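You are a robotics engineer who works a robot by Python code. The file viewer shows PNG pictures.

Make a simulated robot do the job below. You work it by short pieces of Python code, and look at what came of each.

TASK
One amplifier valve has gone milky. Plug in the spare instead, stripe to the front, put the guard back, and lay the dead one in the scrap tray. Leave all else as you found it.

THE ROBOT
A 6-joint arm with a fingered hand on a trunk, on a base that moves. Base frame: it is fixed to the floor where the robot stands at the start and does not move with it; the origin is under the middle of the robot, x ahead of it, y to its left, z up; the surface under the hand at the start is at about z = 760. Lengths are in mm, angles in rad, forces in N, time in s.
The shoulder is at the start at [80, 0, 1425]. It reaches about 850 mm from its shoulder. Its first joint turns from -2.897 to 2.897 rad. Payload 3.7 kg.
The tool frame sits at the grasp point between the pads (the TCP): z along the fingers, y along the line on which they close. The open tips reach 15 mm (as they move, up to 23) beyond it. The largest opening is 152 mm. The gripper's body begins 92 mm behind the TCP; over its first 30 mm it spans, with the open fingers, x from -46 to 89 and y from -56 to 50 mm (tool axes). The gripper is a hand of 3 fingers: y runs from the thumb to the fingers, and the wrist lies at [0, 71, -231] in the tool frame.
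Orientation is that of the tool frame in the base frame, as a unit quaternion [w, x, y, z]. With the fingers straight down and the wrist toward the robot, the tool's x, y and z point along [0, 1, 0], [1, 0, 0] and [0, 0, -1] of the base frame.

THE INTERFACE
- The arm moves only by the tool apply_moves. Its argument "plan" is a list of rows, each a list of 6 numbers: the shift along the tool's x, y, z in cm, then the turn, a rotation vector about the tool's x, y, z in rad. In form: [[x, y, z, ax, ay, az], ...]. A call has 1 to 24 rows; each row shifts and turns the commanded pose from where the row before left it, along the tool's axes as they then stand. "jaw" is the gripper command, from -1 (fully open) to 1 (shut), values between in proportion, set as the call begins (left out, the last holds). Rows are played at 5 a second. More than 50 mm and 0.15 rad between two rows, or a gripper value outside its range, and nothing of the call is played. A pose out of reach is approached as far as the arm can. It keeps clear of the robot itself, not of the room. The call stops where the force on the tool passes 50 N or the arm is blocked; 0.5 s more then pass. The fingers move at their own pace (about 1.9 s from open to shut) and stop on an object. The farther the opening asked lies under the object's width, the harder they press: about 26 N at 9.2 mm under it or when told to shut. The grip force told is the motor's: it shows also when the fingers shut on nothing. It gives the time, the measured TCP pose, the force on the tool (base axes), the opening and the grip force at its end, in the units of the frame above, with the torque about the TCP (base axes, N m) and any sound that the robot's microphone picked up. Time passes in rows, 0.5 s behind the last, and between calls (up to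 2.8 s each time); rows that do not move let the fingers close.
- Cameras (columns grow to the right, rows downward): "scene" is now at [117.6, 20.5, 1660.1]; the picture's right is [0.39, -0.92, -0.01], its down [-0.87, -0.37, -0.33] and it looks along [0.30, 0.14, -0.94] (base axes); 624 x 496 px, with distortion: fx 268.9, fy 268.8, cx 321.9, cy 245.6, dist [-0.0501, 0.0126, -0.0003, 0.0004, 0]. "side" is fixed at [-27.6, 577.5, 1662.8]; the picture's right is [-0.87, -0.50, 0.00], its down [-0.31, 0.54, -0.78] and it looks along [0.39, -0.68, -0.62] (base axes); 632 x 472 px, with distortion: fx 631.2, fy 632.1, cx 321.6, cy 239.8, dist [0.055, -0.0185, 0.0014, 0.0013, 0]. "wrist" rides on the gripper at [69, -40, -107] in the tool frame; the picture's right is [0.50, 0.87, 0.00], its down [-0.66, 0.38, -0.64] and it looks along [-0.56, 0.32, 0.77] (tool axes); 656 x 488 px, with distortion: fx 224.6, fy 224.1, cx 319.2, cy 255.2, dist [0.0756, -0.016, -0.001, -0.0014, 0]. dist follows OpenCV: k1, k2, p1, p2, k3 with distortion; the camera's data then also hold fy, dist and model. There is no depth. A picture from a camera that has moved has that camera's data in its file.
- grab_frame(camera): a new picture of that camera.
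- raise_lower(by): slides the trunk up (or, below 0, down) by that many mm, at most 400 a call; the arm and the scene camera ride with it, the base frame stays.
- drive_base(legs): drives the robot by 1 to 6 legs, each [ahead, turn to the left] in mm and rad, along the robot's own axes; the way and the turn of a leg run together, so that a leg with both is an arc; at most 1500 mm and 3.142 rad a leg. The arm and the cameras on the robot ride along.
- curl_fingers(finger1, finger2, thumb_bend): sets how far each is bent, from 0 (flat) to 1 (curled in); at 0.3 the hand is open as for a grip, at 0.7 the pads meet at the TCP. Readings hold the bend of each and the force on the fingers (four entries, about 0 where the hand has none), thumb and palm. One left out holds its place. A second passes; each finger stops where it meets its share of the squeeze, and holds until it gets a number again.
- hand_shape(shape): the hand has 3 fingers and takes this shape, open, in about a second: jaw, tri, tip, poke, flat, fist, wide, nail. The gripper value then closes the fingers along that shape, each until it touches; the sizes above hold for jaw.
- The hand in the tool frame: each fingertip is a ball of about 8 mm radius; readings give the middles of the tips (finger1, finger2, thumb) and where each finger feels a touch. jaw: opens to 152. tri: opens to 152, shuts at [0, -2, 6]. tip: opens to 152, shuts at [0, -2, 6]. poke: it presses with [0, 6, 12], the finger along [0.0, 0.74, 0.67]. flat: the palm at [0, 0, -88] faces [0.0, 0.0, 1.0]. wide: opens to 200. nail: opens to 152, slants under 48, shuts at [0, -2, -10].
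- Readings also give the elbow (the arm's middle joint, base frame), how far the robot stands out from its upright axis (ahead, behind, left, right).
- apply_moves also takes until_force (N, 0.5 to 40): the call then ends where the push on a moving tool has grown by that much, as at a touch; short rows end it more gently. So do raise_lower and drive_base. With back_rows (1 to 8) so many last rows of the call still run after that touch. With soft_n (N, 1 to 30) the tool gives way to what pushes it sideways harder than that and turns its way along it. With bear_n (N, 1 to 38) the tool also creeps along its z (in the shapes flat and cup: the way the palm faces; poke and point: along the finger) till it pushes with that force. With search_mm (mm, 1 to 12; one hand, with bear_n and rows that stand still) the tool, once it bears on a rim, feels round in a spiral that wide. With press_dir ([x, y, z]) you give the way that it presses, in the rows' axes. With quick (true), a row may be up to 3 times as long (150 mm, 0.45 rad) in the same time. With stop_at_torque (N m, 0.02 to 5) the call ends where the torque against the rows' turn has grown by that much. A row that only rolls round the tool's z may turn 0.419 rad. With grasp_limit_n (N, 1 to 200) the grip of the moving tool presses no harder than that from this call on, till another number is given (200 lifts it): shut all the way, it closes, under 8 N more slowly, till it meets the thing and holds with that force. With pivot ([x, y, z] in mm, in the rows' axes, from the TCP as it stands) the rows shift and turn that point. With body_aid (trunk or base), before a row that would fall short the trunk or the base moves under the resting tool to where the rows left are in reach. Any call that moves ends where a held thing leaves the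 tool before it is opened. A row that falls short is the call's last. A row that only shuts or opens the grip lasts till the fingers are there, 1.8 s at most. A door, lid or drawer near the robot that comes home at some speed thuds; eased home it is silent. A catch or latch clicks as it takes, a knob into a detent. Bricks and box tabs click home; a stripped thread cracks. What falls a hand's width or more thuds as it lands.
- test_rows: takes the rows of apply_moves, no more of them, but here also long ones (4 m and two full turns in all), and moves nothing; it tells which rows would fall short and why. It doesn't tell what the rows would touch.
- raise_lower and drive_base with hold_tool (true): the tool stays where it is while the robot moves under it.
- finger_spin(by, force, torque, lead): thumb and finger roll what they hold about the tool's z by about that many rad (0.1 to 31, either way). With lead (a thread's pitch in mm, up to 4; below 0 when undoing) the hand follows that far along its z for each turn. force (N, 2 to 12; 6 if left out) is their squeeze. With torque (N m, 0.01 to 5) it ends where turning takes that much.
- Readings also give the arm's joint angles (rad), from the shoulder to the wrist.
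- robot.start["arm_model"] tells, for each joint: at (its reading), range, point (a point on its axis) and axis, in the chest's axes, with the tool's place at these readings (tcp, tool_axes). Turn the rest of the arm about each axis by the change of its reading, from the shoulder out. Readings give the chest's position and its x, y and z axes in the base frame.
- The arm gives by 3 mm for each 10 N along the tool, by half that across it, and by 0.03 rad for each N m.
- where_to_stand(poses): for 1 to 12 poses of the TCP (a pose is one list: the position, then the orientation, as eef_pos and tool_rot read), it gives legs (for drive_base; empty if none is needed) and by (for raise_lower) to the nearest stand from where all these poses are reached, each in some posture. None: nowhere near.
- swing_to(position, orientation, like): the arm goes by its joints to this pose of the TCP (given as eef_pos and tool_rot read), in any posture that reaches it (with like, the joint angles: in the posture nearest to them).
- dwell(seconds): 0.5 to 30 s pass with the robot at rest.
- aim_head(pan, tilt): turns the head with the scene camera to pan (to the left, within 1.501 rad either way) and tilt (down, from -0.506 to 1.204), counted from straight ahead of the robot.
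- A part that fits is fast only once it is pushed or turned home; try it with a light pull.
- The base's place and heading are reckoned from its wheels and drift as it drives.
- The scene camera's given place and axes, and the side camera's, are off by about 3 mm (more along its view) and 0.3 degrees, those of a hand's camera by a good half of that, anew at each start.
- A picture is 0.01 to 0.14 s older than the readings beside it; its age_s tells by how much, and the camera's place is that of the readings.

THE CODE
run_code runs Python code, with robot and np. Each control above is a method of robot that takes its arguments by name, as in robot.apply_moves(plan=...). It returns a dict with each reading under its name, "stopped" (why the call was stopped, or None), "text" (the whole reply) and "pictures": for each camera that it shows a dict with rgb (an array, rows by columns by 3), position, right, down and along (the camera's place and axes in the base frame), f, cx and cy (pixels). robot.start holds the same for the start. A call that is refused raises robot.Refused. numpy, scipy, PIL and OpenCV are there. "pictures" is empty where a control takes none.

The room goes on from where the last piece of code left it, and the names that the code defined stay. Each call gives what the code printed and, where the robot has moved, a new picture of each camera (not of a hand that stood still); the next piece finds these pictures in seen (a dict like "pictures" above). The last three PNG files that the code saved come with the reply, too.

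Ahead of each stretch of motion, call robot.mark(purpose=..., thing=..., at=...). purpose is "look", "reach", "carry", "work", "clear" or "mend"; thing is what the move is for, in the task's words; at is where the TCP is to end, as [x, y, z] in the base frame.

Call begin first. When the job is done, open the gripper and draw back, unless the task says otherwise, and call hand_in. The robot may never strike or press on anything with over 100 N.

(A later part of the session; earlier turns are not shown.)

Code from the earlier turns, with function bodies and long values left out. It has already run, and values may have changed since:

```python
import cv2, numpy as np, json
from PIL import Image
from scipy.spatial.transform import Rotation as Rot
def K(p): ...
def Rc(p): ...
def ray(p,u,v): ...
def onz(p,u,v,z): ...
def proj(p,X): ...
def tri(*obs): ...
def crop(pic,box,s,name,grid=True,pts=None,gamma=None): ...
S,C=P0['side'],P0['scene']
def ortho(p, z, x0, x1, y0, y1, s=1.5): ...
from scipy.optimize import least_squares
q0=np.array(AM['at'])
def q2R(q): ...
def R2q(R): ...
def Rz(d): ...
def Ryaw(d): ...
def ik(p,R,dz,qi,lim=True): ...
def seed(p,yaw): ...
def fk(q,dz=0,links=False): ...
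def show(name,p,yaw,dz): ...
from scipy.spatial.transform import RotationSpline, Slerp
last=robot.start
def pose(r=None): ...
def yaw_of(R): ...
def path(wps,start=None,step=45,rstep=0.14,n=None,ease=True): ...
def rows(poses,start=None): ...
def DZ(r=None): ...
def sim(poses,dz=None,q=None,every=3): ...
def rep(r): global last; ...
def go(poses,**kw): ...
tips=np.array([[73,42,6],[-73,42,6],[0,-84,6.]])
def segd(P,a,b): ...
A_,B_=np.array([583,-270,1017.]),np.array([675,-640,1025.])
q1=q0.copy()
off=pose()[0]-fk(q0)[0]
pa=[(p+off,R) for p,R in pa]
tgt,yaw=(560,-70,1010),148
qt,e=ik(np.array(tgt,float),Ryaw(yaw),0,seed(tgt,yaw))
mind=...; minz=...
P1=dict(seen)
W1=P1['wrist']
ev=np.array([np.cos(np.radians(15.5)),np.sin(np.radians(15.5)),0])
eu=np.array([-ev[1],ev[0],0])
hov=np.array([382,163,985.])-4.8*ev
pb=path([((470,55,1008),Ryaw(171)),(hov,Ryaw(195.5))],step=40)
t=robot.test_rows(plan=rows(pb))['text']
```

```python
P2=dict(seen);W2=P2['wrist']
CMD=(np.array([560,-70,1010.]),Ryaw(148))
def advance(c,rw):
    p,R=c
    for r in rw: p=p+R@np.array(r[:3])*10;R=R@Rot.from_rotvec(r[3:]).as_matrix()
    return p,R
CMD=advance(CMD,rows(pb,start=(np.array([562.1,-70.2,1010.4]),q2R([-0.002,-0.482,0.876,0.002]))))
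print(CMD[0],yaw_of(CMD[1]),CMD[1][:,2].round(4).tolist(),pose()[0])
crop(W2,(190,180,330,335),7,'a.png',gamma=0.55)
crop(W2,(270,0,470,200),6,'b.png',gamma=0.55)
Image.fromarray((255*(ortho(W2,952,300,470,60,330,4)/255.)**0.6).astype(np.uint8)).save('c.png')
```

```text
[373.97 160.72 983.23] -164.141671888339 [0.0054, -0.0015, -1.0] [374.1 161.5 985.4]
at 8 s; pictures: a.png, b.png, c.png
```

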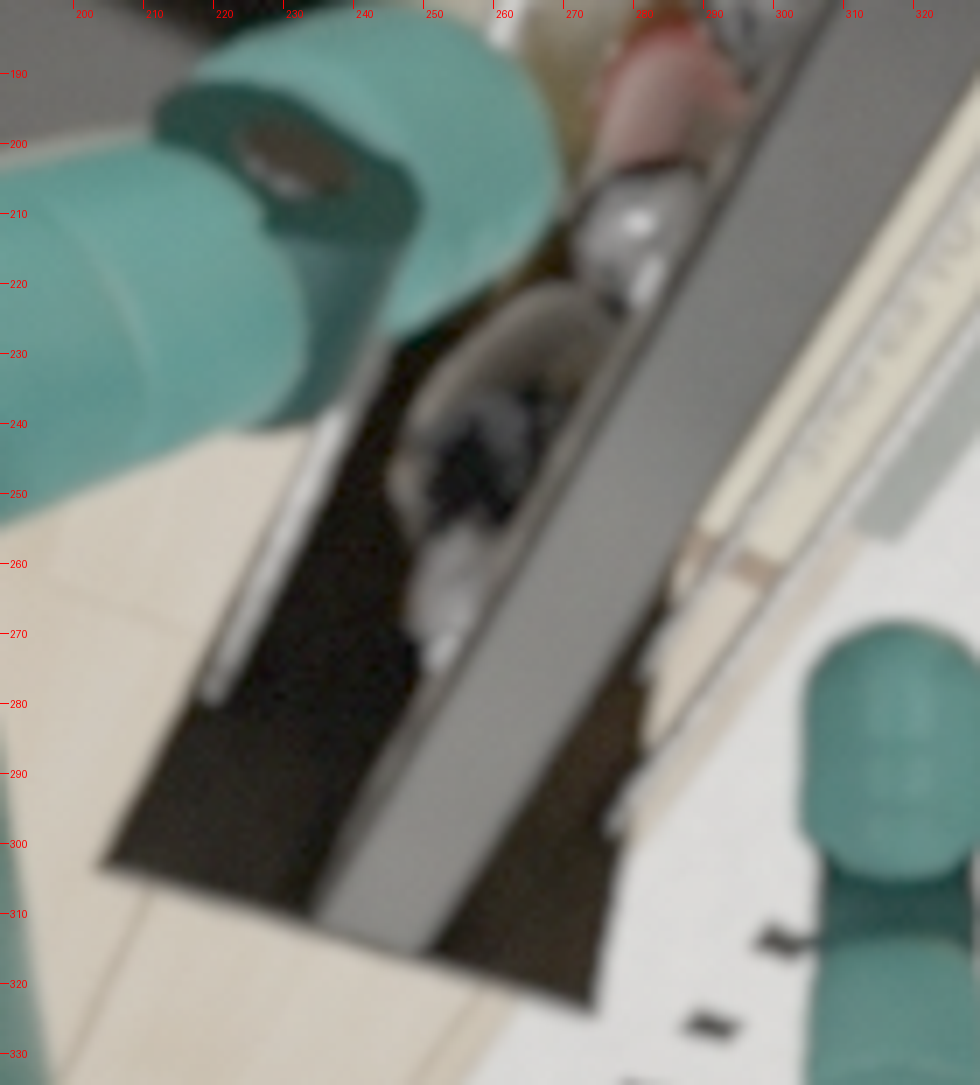

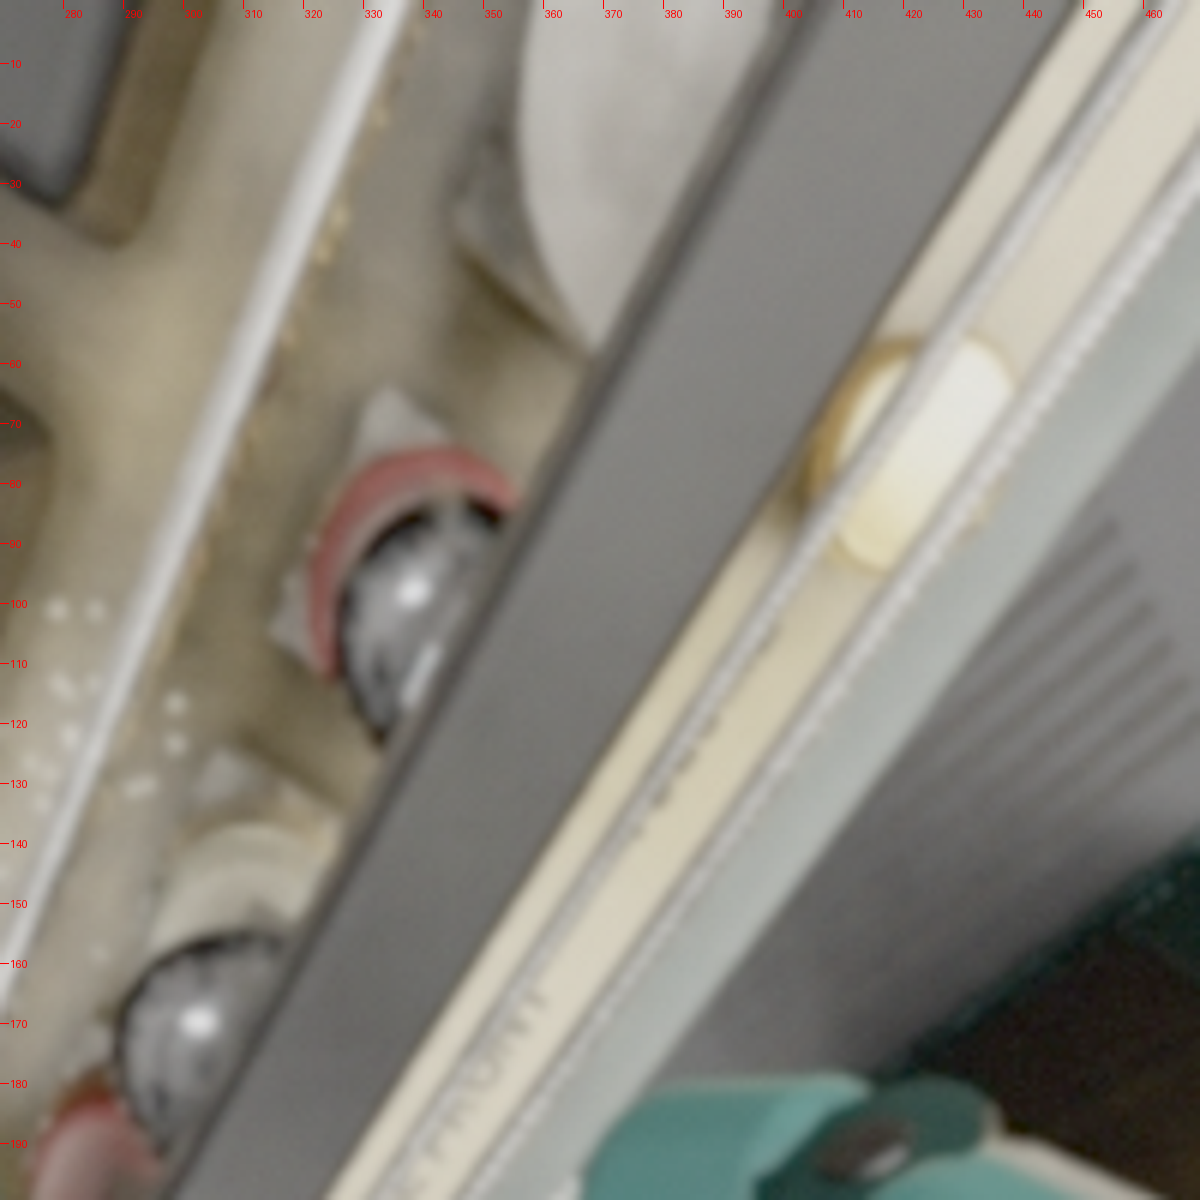

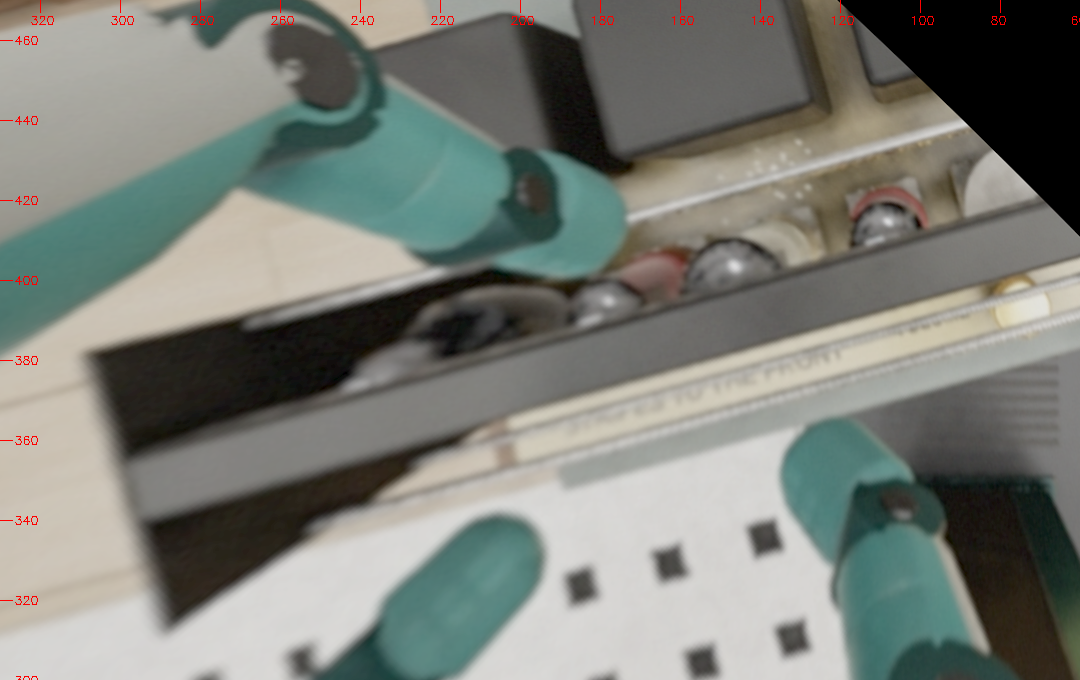

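```python
print(tri((W2,203,303.3),(C,270,211.5)),tri((W2,274.7,324.7),(C,265.3,233.5)))
def uv(X): return np.array([X@eu,X@ev,X[2]])
for z in (950,952,954):
    print(z,[uv(onz(W2,*a,z)).round(1).tolist() for a in [(203,303.3),(274.7,324.7),(234.5,311.5),(250,316),(309.5,180),(329,186),(405.5,0),(447.5,0)]])
    print('  side',[uv(onz(S,*a,z)).round(1).tolist() for a in [(228,315.7),(271,324.3),(244,320.7),(252,322)]],'W1',uv(onz(W1,422,288,z)))
# lower edge of the bar's back face
for a in [(401.5,0),(306.5,180),(236,302)]:
    o,d=ray(W2,*a);vb=uv(onz(W2,309.5,180,952))[1];t=(vb-o@ev)/(d@ev);print(uv(o+t*d))
```

```text
(array([382.1 , 306.65, 952.63]), [0.9264197302238479, 0.9264197302238825]) (array([313.38, 286.2 , 953.91]), [0.2313801901013898, 0.23138019010128855])
950 [[198.2, 451.1, 950.0], [197.6, 376.5, 950.0], [196.2, 421.1, 950.0], [195.8, 405.0, 950.0], [37.3, 421.2, 950.0], [34.3, 408.4, 950.0], [-46.4, 422.1, 950.0], [-54.7, 407.3, 950.0]]
  side [[-84.4, 447.7, 950.0], [-83.5, 376.2, 950.0], [-80.4, 419.5, 950.0], [-80.9, 406.4, 950.0]] W1 [-79.8  448.85 950.  ]
952 [[195.2, 451.0, 952.0], [194.6, 377.4, 952.0], [193.3, 421.4, 952.0], [192.9, 405.5, 952.0], [36.6, 421.5, 952.0], [33.7, 408.9, 952.0], [-46.0, 422.4, 952.0], [-54.1, 407.8, 952.0]]
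  side [[-82.6, 446.8, 952.0], [-81.7, 375.5, 952.0], [-78.6, 418.7, 952.0], [-79.0, 405.7, 952.0]] W1 [-82.36 449.46 952.  ]
954 [[192.3, 450.9, 954.0], [191.6, 378.4, 954.0], [190.3, 421.7, 954.0], [189.9, 406.0, 954.0], [35.9, 421.8, 954.0], [33.0, 409.4, 954.0], [-45.5, 422.7, 954.0], [-53.5, 408.3, 954.0]]
  side [[-80.8, 445.9, 954.0], [-79.9, 374.8, 954.0], [-76.8, 417.9, 954.0], [-77.2, 404.9, 954.0]] W1 [-84.93 450.07 954.  ]
[-49.01 421.48 934.97]
[ 41.8  421.48 940.46]
[212.04 421.48 927.14]
at 8 s; pictures: none, as the robot has not moved
```

```python
def UV(u,v,z): return u*eu+v*ev+np.array([0,0,z])
def move(wps,ref='meas',hold=0,pk={},**kw):
    global CMD
    st=pose() if ref=='meas' else CMD
    ps=path(wps,start=st,**pk);ps+= [ps[-1]]*hold
    rw=rows(ps,start=st);assert len(rw)<=24,len(rw)
    t=robot.test_rows(plan=rw)['text']
    if 'would fall short' in t and not kw.get('body_aid'):
        print('NOT MOVED:',t);raise RuntimeError('short')
    r=rep(robot.apply_moves(plan=rw,**kw))
    CMD=advance(CMD,rw) if not r['stopped'] else pose(r)
    print('   rows',len(rw),'cmd',CMD[0].round(1),'%.1f'%(yaw_of(CMD[1])%360),'snd',[l for l in r['text'].split('\n') if 'sound' in l.lower() or 'heard' in l.lower()])
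    return r
def grip(j,n=1,**kw):
    r=rep(robot.apply_moves(plan=[[0]*6]*n,jaw=j,**kw));print('   tips',r['fingertips'],r['finger forces'],[l for l in r['text'].split('\n') if 'sound' in l.lower() or 'touch' in l.lower()]);return r
G1=UV(56,409.7,952)
robot.mark(purpose='reach',thing='guard',at=G1.round(1).tolist())
move([(G1,Ryaw(195.5))],pk=dict(step=14),jaw=0.42)
grip(1.0)
print(last['text'])
```

```text
t 8.8 stop None pos [380.3 162.1 951. ] yaw 195.7 z [-0.008, 0.006, -1.0] F [0.0, -0.2, 0.6] T [-0.03, 0.04, -0.01] w 42.9 grip 0.0 q [-0.604, -0.08, 0.0, 2.178, -0.216, -1.415, -2.855] dz 0.0
   rows 4 cmd [379.6 162.7 949.8] 195.5 snd []
t 10.3 stop None pos [380.2 162.2 951.1] yaw 195.7 z [-0.006, 0.005, -1.0] F [-1.1, -0.2, 0.6] T [0.0, -0.04, 0.0] w 15.3 grip 0.1 q [-0.604, -0.08, 0.0, 2.18, -0.216, -1.414, -2.855] dz 0.0
   tips [[12.6, 6.5, 7.0], [-12.5, 7.3, 8.4], [-0.1, -21.5, 7.1]] [1.6, 1.4, 0.0, 0.0, 1.7, 0.0] ['touch: [[12.3, 0.5, 4.3], [-11.9, 1.5, 3.9], [0.2, -15.1, 4.1]]']
time: 10.3
eef_pos: [380.2, 162.2, 951.1]
tool_rot: [0.0, 0.797, -0.604, -0.004]
contact_force: [-1.1, -0.2, 0.6]
mean force: [-0.44, -0.21, 0.03]
torque: [0.0, -0.04, 0.0]
width: 15.3
grip_force: 0.1
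shape: jaw
bend: [0.67, 0.67, 0.64]
finger forces: [1.6, 1.4, 0.0, 0.0, 1.7, 0.0]
fingertips: [[12.6, 6.5, 7.0], [-12.5, 7.3, 8.4], [-0.1, -21.5, 7.1]]
touch: [[12.3, 0.5, 4.3], [-11.9, 1.5, 3.9], [0.2, -15.1, 4.1]]
joint angles: [-0.604, -0.08, 0.0, 2.18, -0.216, -1.414, -2.855]
elbow: [83.5, 3.1, 1081.5]
joints allow a turn about the tool's z of: [1.222, 0.0]
trunk travel left (down, up): [-785.0, 55.0]
robot x, y, heading: [1.9, -1.2, -0.005]
stands out: [462.0, 267.0, 304.0, 304.0]
chest position: [32.1, 0.1, 1428.5]
chest axes: [[0.9998, 0.0, -0.0223], [0.0, 1.0, 0.0004], [0.0223, -0.0004, 0.9998]]
head pan, tilt: [0.405, 1.213]
at 10 s; pictures: scene, wrist, side
```

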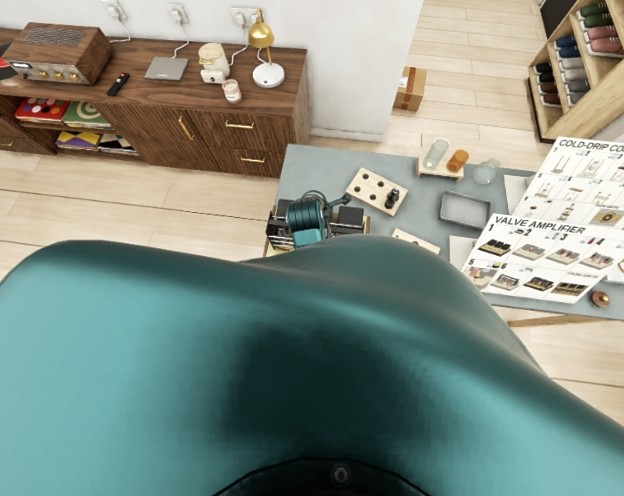

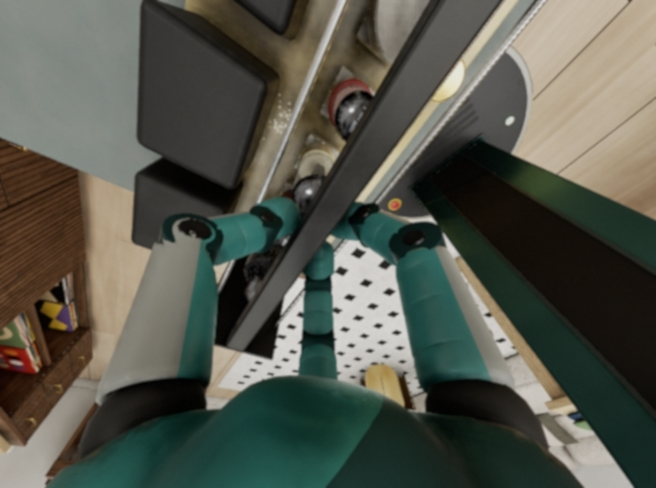

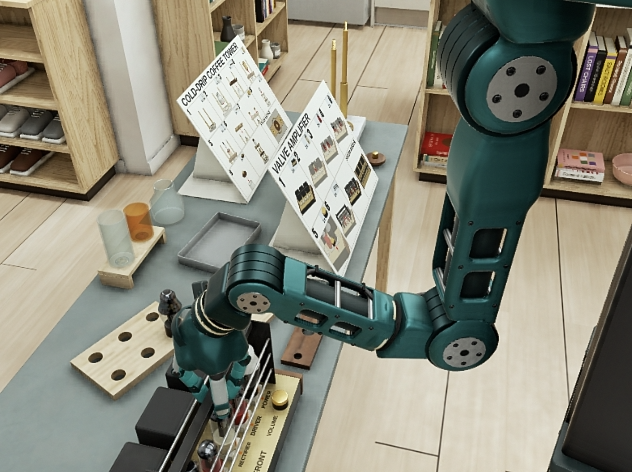

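```python
r=rep(robot.dwell(seconds=0.5));print(r['fingertips'],r['touch'],r['finger forces'],r['mean force'])
p,R=pose();Gp,GR=p.copy(),R.copy();GCMD=CMD
for h in (90,110,130,140):
    print(h,robot.test_rows(plan=rows([(p+[0,0,h*k/4],R) for k in (1,2,3,4)]))['text'].split('\n')[0])
print(uv(onz(S,275,384,805)),uv(onz(S,275,384,800)),uv(onz(S,275,384,810)))
```

```text
t 10.8 stop None pos [380.4 162.2 950.7] yaw 195.7 z [-0.006, 0.005, -1.0] F [-0.1, -1.0, -0.4] T [0.01, 0.01, 0.02] w 10.6 grip 25.4 q [-0.604, -0.082, 0.0, 2.178, -0.216, -1.414, -2.855] dz 0.0
[[6.7, 3.2, 6.3], [-7.5, 3.6, 6.0], [-0.1, -21.5, 7.1]] [[5.0, 0.8, 4.4], [-5.0, 1.5, 4.0], [0.3, -16.7, 2.7]] [5.7, 5.2, 0.0, 0.1, 5.6, 0.0] [-0.83, -0.16, -0.07]
90 every row is in reach
110 every row is in reach
130 every row is in reach
140 every row is in reach
[-84.71 376.89 805.  ] [-88.49 378.35 800.  ] [-80.92 375.44 810.  ]
at 11 s; pictures: scene, wrist, side
```

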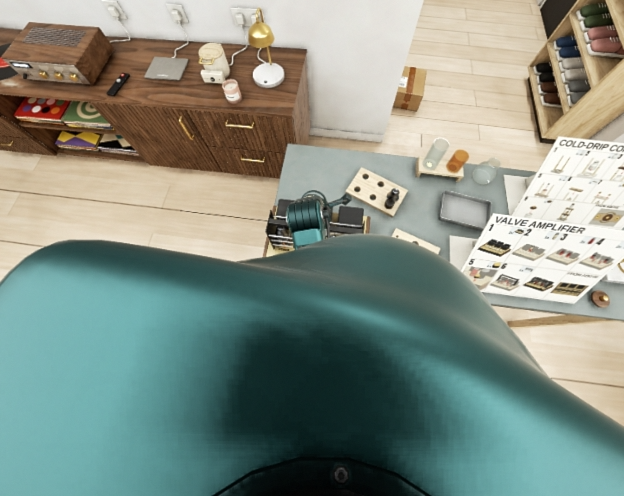

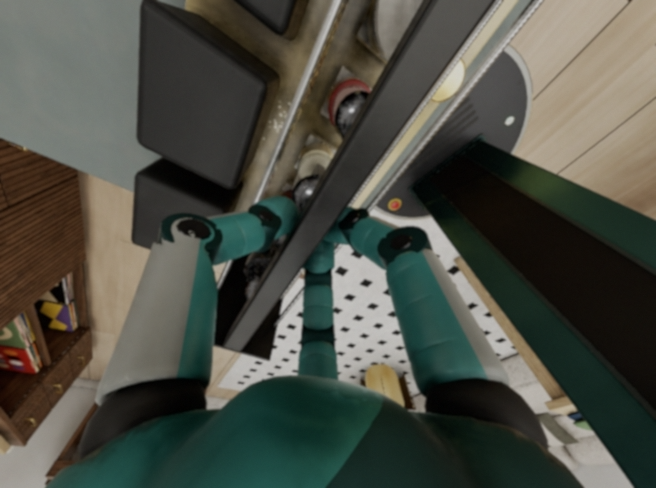

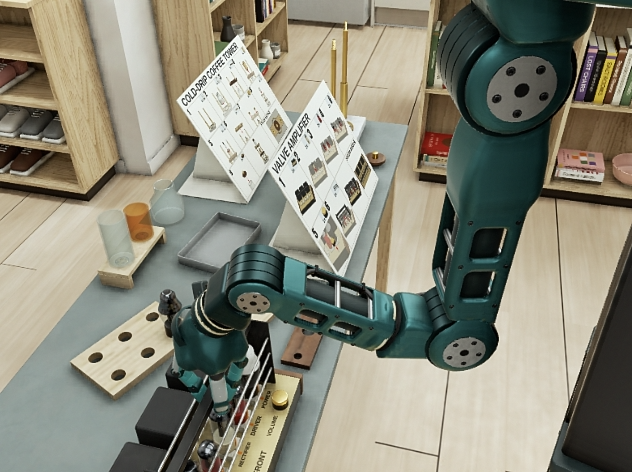

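```python
P3=dict(seen)
robot.mark(purpose='carry',thing='guard',at=[643,278,897])
move([(Gp+[0,0,30],GR)],pk=dict(n=6,ease=False),until_force=10)
print(last['fingertips'],last.get('touch'),last['finger forces'])
s=robot.grab_frame(camera='side')['pictures']['side']
crop(s,(170,300,320,472),6,'a.png',gamma=0.6)
```

```text
t 12.4 stop None pos [379.5 162.4 980.8] yaw 195.8 z [-0.006, 0.002, -1.0] F [0.6, 0.8, -4.5] T [0.01, 0.03, -0.01] w 11.1 grip 25.9 q [-0.611, -0.038, 0.0, 2.265, -0.22, -1.541, -2.878] dz 0.0
   rows 6 cmd [379.5 162.8 979.8] 195.5 snd []
[[5.0, 3.2, 4.7], [-5.9, 3.5, 3.8], [0.3, -8.8, 0.7]] [[20.4, 4.9, -10.1], [-21.0, 5.3, -10.2], [-0.1, -9.1, -6.0]] [2.3, 2.2, 0.1, 0.1, 14.7, 0.0]
at 12 s; pictures: scene, wrist, side, a.png
```

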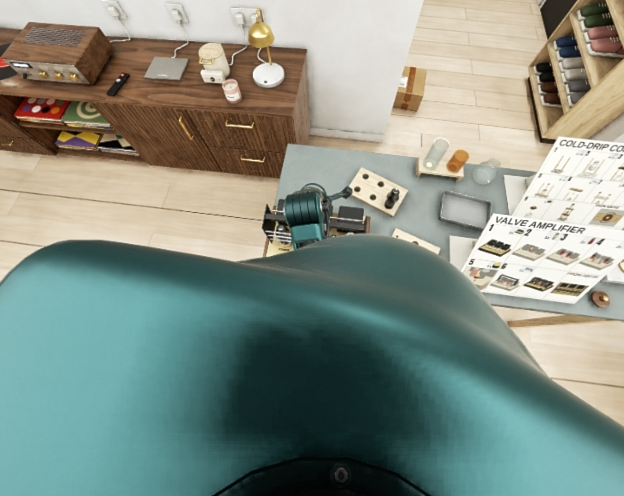

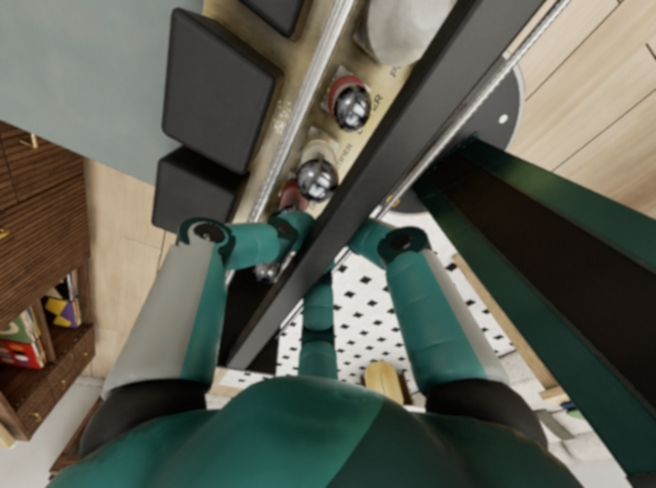

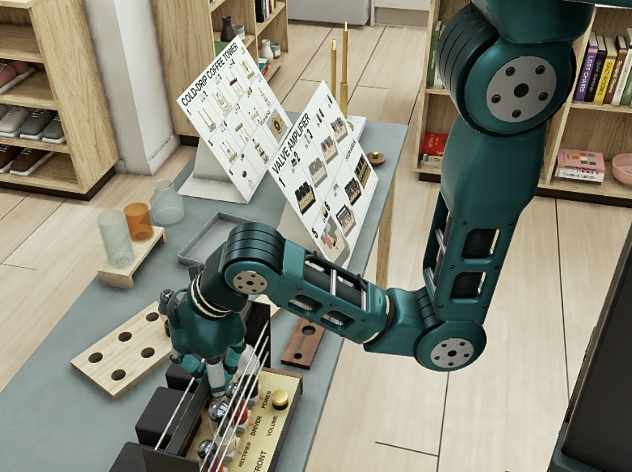

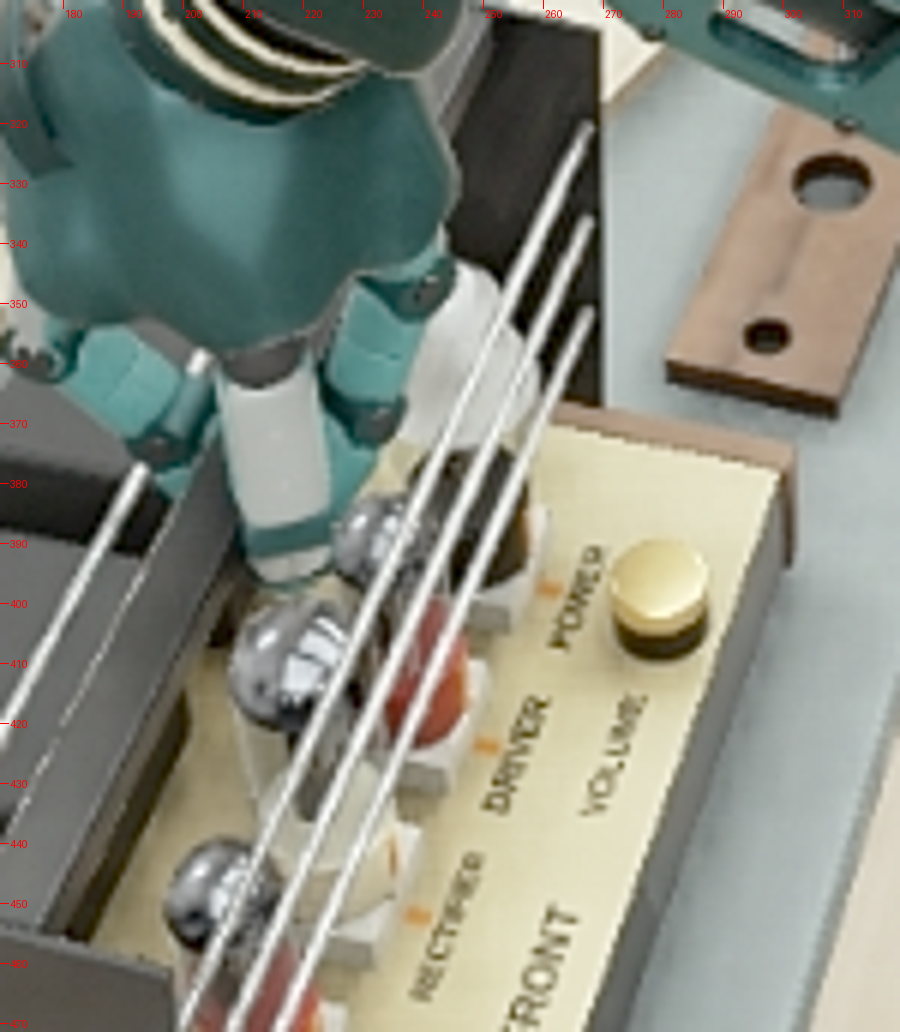

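```python
P4=dict(seen);W4=P4['wrist'];S4=P4['side']
crop(W4,(200,250,330,385),8,'a.png',gamma=0.5)
crop(S4,(130,290,290,472),6,'b.png',gamma=0.5)
crop(P4['scene'],(255,190,375,260),10,'c.png',gamma=0.6)
```

```text
at 12 s; pictures: a.png, b.png, c.png
```

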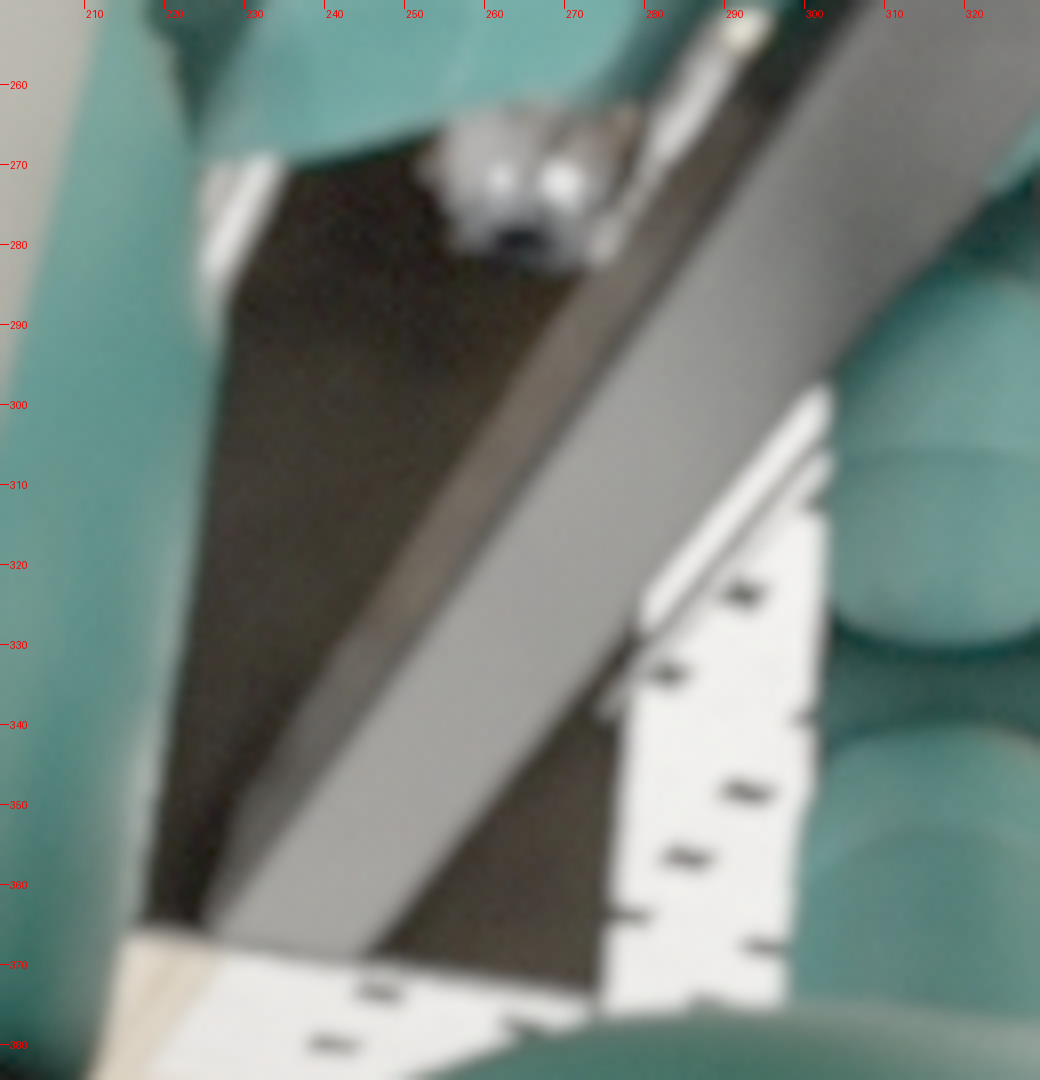

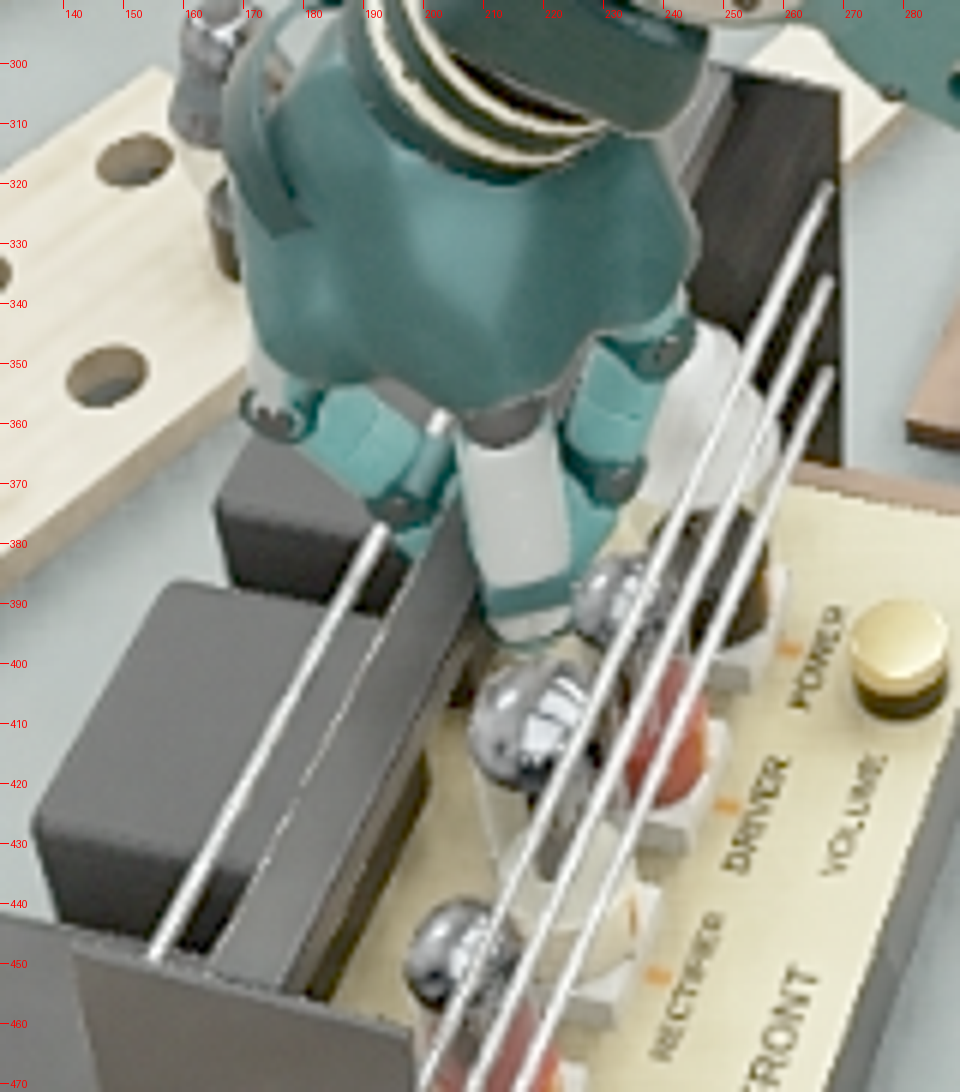

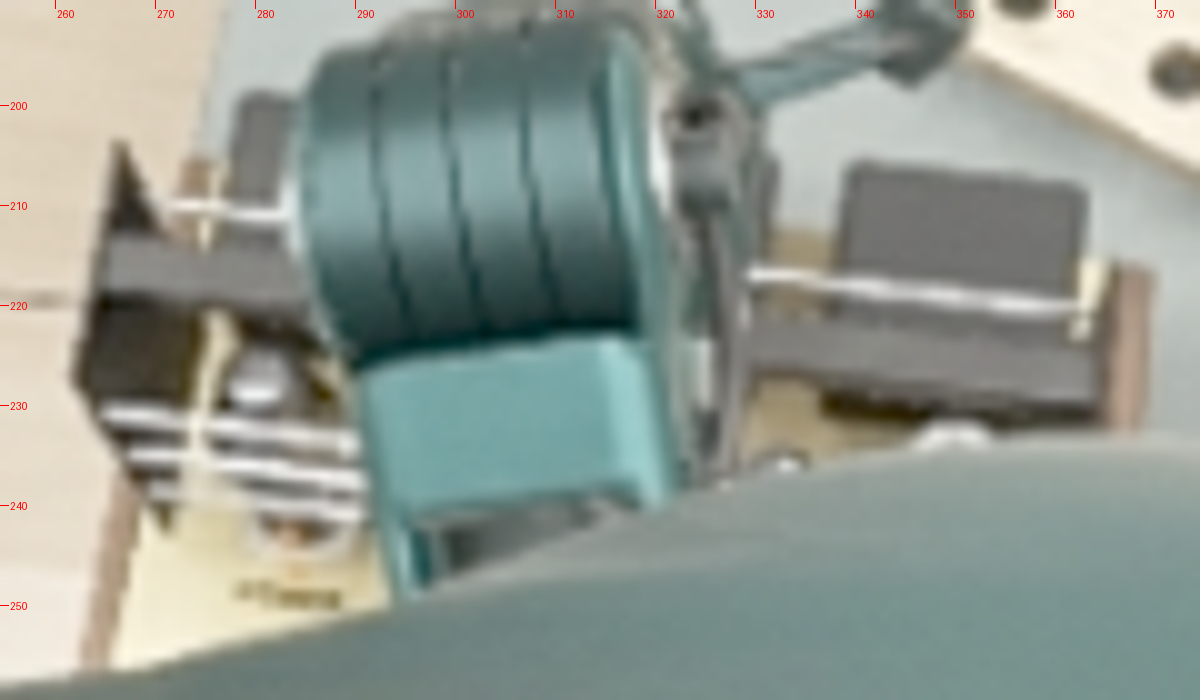

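```python
RG=np.array([eu,ev,[0,0,-1.]]).T  # u, v, down (right-handed)
def gm(d):
    a,b,H,rv,r1,r2,r3,bw=d
    M={}
    for s,su in (('R',-1),('L',1)):
        for f,sv in (('b',1),('f',-1)):
            M[s+f+'t']=[su*a,sv*b,0];M[s+f+'b']=[su*a,sv*b,H];M[s+f+'bar']=[su*a,sv*bw,0]
            for i,r in enumerate((r1,r2,r3)): M[s+f+str(i+1)]=[su*(a-2),sv*rv,r]
    return {k:np.array(v,float) for k,v in M.items()}
obsA=[('S',S,{'Rbt':(228,315.7),'Rft':(271,324.3),'Rfb':(275,384),'Rf1':(270,338.5),'Rf2':(271.3,354),'Rf3':(272,368.5),'Rb1':(231.5,331.5)}),
('C',C,{'Lbt':(270,211.5),'Lft':(265.3,233.5),'Lfb':(274,249)}),
('W',W2,{'Lbt':(203,303.3),'Lft':(274.7,324.7),'Lb1':(219.5,279.5),'Lf1':(276.5,298),'Lbbar':(234.5,311.5),'Lfbar':(250,316)}),
('W',W1,{'Rbt':(422,288),'Rbb':(391,219),'Rb1':(417,277),'Rb2':(408,258.5),'Rb3':(401,243)})]
obsB=[('S',S4,{'Rft':(269.3,304.5),'Rf1':(267.5,320.5),'Rf2':(267.5,336),'Rf3':(267.5,351.5),'Lbt':(140.5,444.5),'Lft':(198,461)}),
('C',P4['scene'],{'Lbt':(266.5,203.5),'Lft':(261.7,227.5),'Lfb':(271,242.5)}),
('W',W4,{'Lft':(274.5,374),'Lbbar':(226,367.5),'Lfbar':(244,369.5),'Lf1':(275,339)})]
def gpts(x,M): 
    R=RG@Rot.from_rotvec(x[3:6]).as_matrix();o=UV(*x[:3]);return {k:o+R@v for k,v in M.items()}
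def resid(x):
    M=gm(x[12:20]);off={'S':x[20:23],'C':x[23:26],'W':np.zeros(3)};r=[]
    for ob,xx in ((obsA,x[:6]),(obsB,x[6:12])):
        G=gpts(xx,M)
        for c,p,d in ob:
            for k,v in d.items(): r+=list(proj(p,G[k]+off[c])[0]-v)
    return np.r_[r,x[20:26]/6,x[3:5]*300]
x0=np.r_[56,414,952,0,0,0,56,410,1000,0,0,0,137,36,144,33,33,69,105,7.5,np.zeros(6)]
fit=least_squares(resid,x0);x=fit.x
print('rest',x[:3],np.degrees(x[3:6]));print('now',x[6:9],np.degrees(x[9:12]));print('dims',x[12:20],'offs',x[20:26],'rms',np.sqrt(np.mean(fit.fun**2)))
GD=x[12:20];OFF={'S':x[20:23],'C':x[23:26],'W':np.zeros(3)};GREST=x[:6].copy()
GA=gpts(x[:6],gm(GD));GB=gpts(x[6:12],gm(GD))
for k in ('Rfb','Rbb','Lfb','Lbb','Rf3','Rb3','Lf3','Lb3'): print(k,uv(GA[k]),uv(GB[k]))
print('tcp',uv(pose()[0]))
```

```text
rest [ 57.67 413.89 953.3 ] [-0.01  0.03  0.24]
now [ 58.66 412.57 999.25] [-3.73  1.22  0.01]
dims [133.85  35.57 145.63  32.71  30.04  61.78  96.58   7.6 ] offs [-4.67 -1.04  4.29  0.41  1.18 -0.78] rms 1.0203101012898697
Rfb [-75.96 377.78 807.6 ] [-72.03 386.63 848.8 ]
Rbb [-76.25 448.92 807.61] [-72.1  457.62 853.43]
Lfb [191.73 378.89 807.73] [195.6  386.49 854.48]
Lbb [191.44 450.03 807.74] [195.53 457.48 859.11]
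Rf3 [-73.99 380.65 856.65] [-71.08 386.29 897.96]
Rb3 [-74.26 446.06 856.66] [-71.14 451.56 902.22]
Lf3 [189.69 381.74 856.78] [192.55 386.16 903.56]
Lb3 [189.42 447.15 856.78] [192.5  451.43 907.82]
tcp [ 55.08 409.1  980.8 ]
at 12 s; pictures: none, as the robot has not moved
```

```python
p,R=pose()
Rg_now=RG@Rot.from_rotvec(x[9:12]).as_matrix()
T_R=R.T@Rg_now; T_p=R.T@(UV(*x[6:9])-p)      # guard in the tool frame
print(T_p)
def tcp_for_guard(c,rot):
    Rg=Rz(rot)@RG;Rt=Rg@T_R.T;return c-Rt@T_p,Rt
gp,gR=tcp_for_guard(UV(90,695,757+145.6),-50)
print(gp,yaw_of(gR),gR[:,2])
mid=Slerp([0,1],Rot.from_matrix([R,gR]))([0.12]).as_matrix()[0]
w=[(p+UV(-2,0,45),R),(p+UV(-2,2,85),R),(p+UV(0,35,100),mid),(np.r_[gp[:2],1050],gR)]
ps=path(w,step=25,rstep=0.09);print(len(ps));sim(ps)
for dz in (-110,-130,-150): print(dz,ik(gp,gR,dz,seed(gp,146)))
move(w,pk=dict(step=25,rstep=0.09))
print(last['fingertips'],last.get('touch'),last['finger forces'])
```

```text
[ -3.63  -3.4  -18.45]
[639.58 271.83 884.5 ] 145.84938573910372 [-0.07  0.03 -1.  ]
16
0 [380. 162. 993.] -164 [-0.61 -0.02  0.    2.3  -0.22 -1.6  -2.89] 0.0
3 [ 383.  161. 1067.] -165 [-0.61  0.16  0.    2.45 -0.24 -1.92 -2.96] 0.0
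6 [ 449.  186. 1081.] -177 [-0.59  0.37  0.    2.19 -0.36 -1.91 -2.83] 0.0
9 [ 518.  214. 1078.] 169 [-0.58  0.55  0.    1.82 -0.47 -1.82 -2.62] 0.0
12 [ 586.  245. 1067.] 156 [-0.57  0.77  0.    1.35 -0.54 -1.69 -2.34] 0.0
15 [ 640.  272. 1050.] 146 [-0.56  1.04  0.    0.7  -0.59 -1.48 -2.01] 0.0
-110 (array([-0.56,  1.16,  0.  ,  0.24, -0.64, -1.18, -1.8 ]), np.float64(0.8318202216124274))
-130 (array([-0.56,  1.08,  0.  ,  0.48, -0.61, -1.32, -1.91]), np.float64(2.3533722878467063e-13))
-150 (array([-0.56,  1.06,  0.  ,  0.6 , -0.59, -1.4 , -1.97]), np.float64(4.903111570696762e-13))
NOT MOVED: would fall short: row 16 (row 16: the arm is stretched; short by 7.0 mm and 0.017 rad; the last pose is in reach with the trunk moved by -50.0 mm; with body_aid the robot looks for a place from which the rows are in reach)
fingertips at the last pose, as now bent (base frame): [[635.0, 269.0, 1045.0], [640.0, 277.0, 1046.0], [648.0, 266.0, 1048.0]]
Traceback (most recent call last):
  File "code20", line 14, in <module>
    move(w,pk=dict(step=25,rstep=0.09))
    ~~~~^^^^^^^^^^^^^^^^^^^^^^^^^^^^^^^
  File "code15", line 10, in move
    print('NOT MOVED:',t);raise RuntimeError('short')
                          ^^^^^^^^^^^^^^^^^^^^^^^^^^^
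RuntimeError: short
at 12 s; pictures: scene, wrist, side
```

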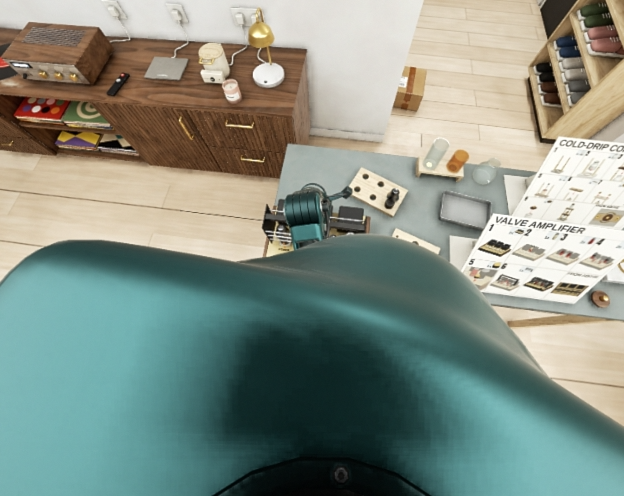

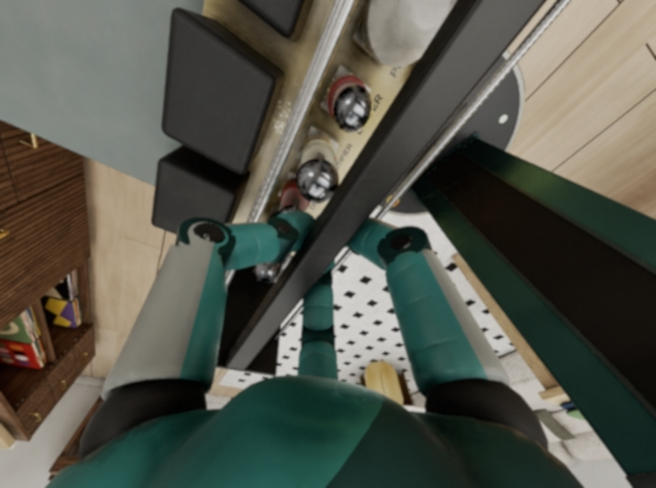

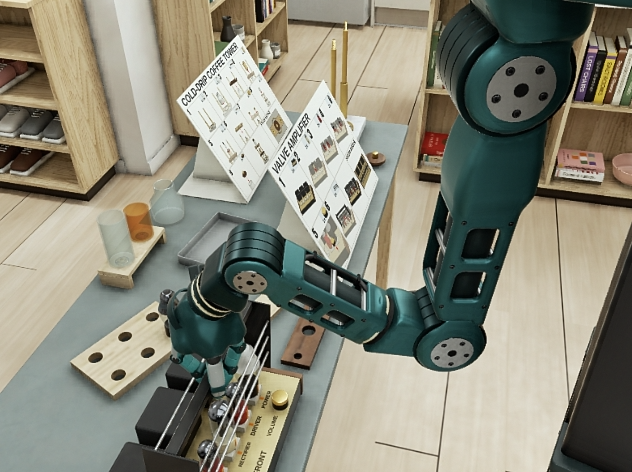

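```python
for rot,u_,v_,zz in [(-50,90,695,1090),(-48,86,690,1090),(-45,82,685,1090)]:
    gp,gR=tcp_for_guard(UV(u_,v_,757+145.6),rot)
    mid=Slerp([0,1],Rot.from_matrix([R,gR]))([0.12]).as_matrix()[0]
    w=[(p+UV(-2,0,45),R),(p+UV(-2,2,85),R),(p+UV(0,35,102),mid),(np.r_[gp[:2],zz],gR)]
    ps=path(w,step=25,rstep=0.09)
    print(rot,gp,ik(w[-1][0],gR,0,seed(gp,146))[0],robot.test_rows(plan=rows(ps))['text'].split('\n')[0])
    Rg=Rz(rot)@RG;print('   feet',[uv(UV(u_,v_,902.6)+Rg@gm(GD)[k])[:2].round().tolist() for k in ('Rfb','Rbb','Lfb','Lbb')])
print('rack',uv(onz(W1,286,261,768)),uv(onz(W1,221,257,768)),uv(onz(S,113.5,396,768)),uv(onz(C,345,190.5,768)),'nearright',uv(np.array([609,-45,766])))
print('table',uv(onz(C,287,143.3,757)),uv(onz(C,275,203,757)),uv(onz(W1,259,335,757)),'amp back',uv(onz(W1,325,205,760)),uv(onz(C,274,205.3,808)),uv(onz(C,369,215.5,808)))
```

```text
-50 [639.58 271.83 884.5 ] [-0.56  1.06  0.    0.81 -0.59 -1.58 -2.08] every row is in reach
   feet [[31.0, 570.0], [-23.0, 615.0], [203.0, 775.0], [149.0, 820.0]]
-48 [635.85 266.42 884.5 ] [-0.56  1.02  0.    0.9  -0.58 -1.6  -2.14] every row is in reach
   feet [[23.0, 567.0], [-30.0, 614.0], [202.0, 766.0], [149.0, 813.0]]
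-45 [632.16 260.92 884.5 ] [-0.55  0.99  0.    0.98 -0.56 -1.61 -2.21] every row is in reach
   feet [[13.0, 565.0], [-38.0, 616.0], [202.0, 754.0], [151.0, 805.0]]
rack [-19.65 657.62 768.  ] [-69.79 776.58 768.  ] [-19.8  650.44 768.  ] [-19.06 658.89 768.  ] nearright [-206.11  574.83  766.  ]
table [242.6  858.95 757.  ] [237.83 578.08 757.  ] [232.68 850.93 757.  ] amp back [-113.03  544.88  760.  ] [225.51 542.63 808.  ] [-112.35  545.97  808.  ]
at 12 s; pictures: scene, wrist, side
```

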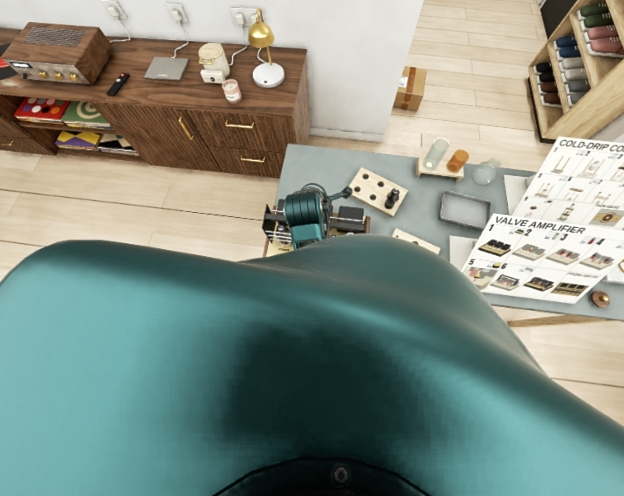

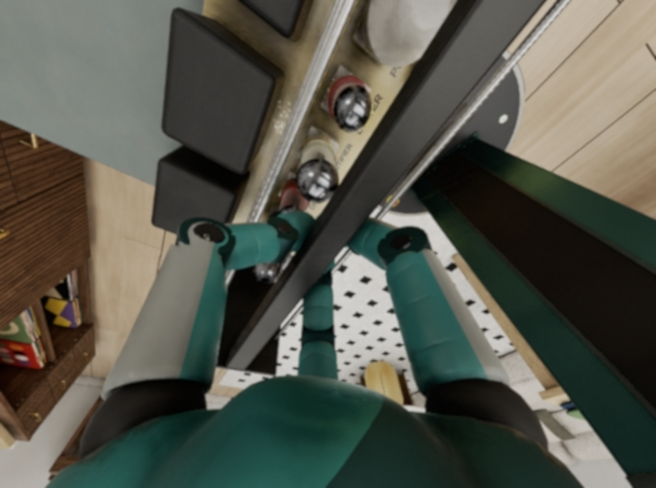

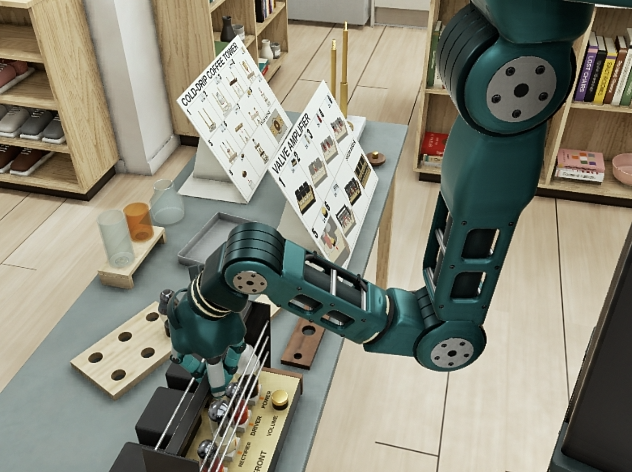

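```python
gp,gR=tcp_for_guard(UV(88,694,757+145.6),-48)
mid=Slerp([0,1],Rot.from_matrix([R,gR]))([0.12]).as_matrix()[0]
w=[(p+UV(-2,0,45),R),(p+UV(-2,2,85),R),(p+UV(0,35,102),mid),(np.r_[gp[:2]+[3,0],1090],gR)]
robot.mark(purpose='carry',thing='guard',at=gp.round(1).tolist())
move(w,pk=dict(step=22,rstep=0.08))
print(last['fingertips'],last.get('touch'),last['finger forces'])
```

```text
t 17.2 stop None pos [ 644.2  268.9 1091.1] yaw 147.0 z [-0.08, 0.018, -0.997] F [0.0, -0.3, -5.0] T [0.05, 0.02, 0.02] w 10.3 grip 26.0 q [-0.552, 1.079, 0.0, 0.78, -0.576, -1.56, -2.107] dz 0.0
   rows 18 cmd [ 642.5  268.5 1089.5] 147.5 snd []
[[5.0, 3.2, 4.7], [-5.9, 3.5, 3.8], [0.5, -8.6, 1.0]] [[21.0, 5.1, -9.5], [-21.6, 5.2, -10.8], [1.4, -6.5, -4.8]] [1.4, 1.8, 0.1, 0.0, 14.0, 0.0]
at 17 s; pictures: scene, wrist, side
```

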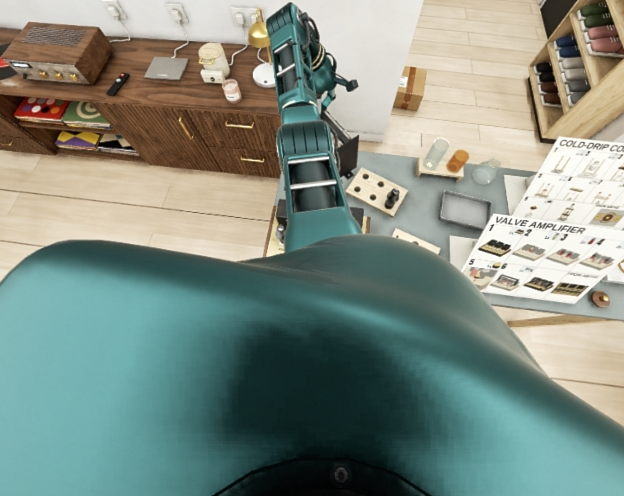

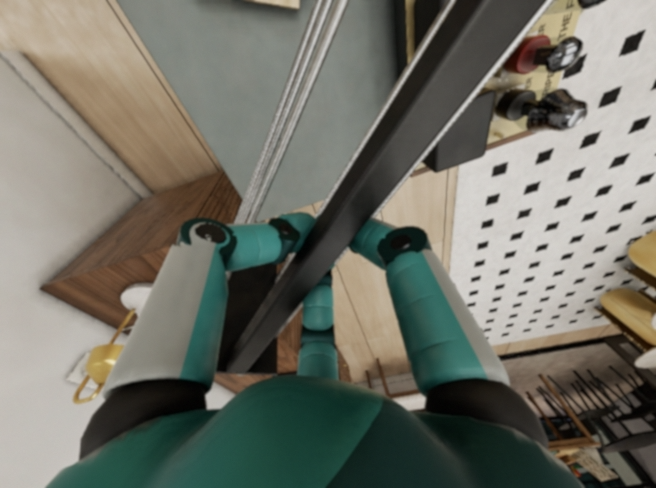

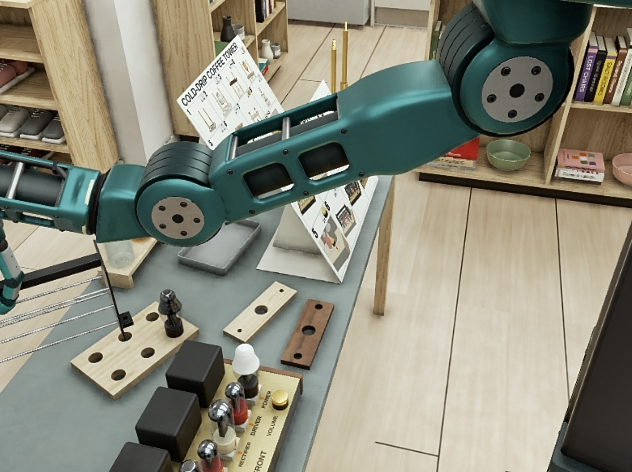

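```python
P5=dict(seen);S5=P5['side'];W5=P5['wrist'];C5=P5['scene']
crop(S5,(0,225,160,370),7,'a.png',gamma=0.6)
crop(S5,(190,330,310,472),8,'b.png',gamma=0.7)
crop(C5,(310,100,380,190),11,'c.png',gamma=0.6)
```

```text
at 17 s; pictures: a.png, b.png, c.png
```

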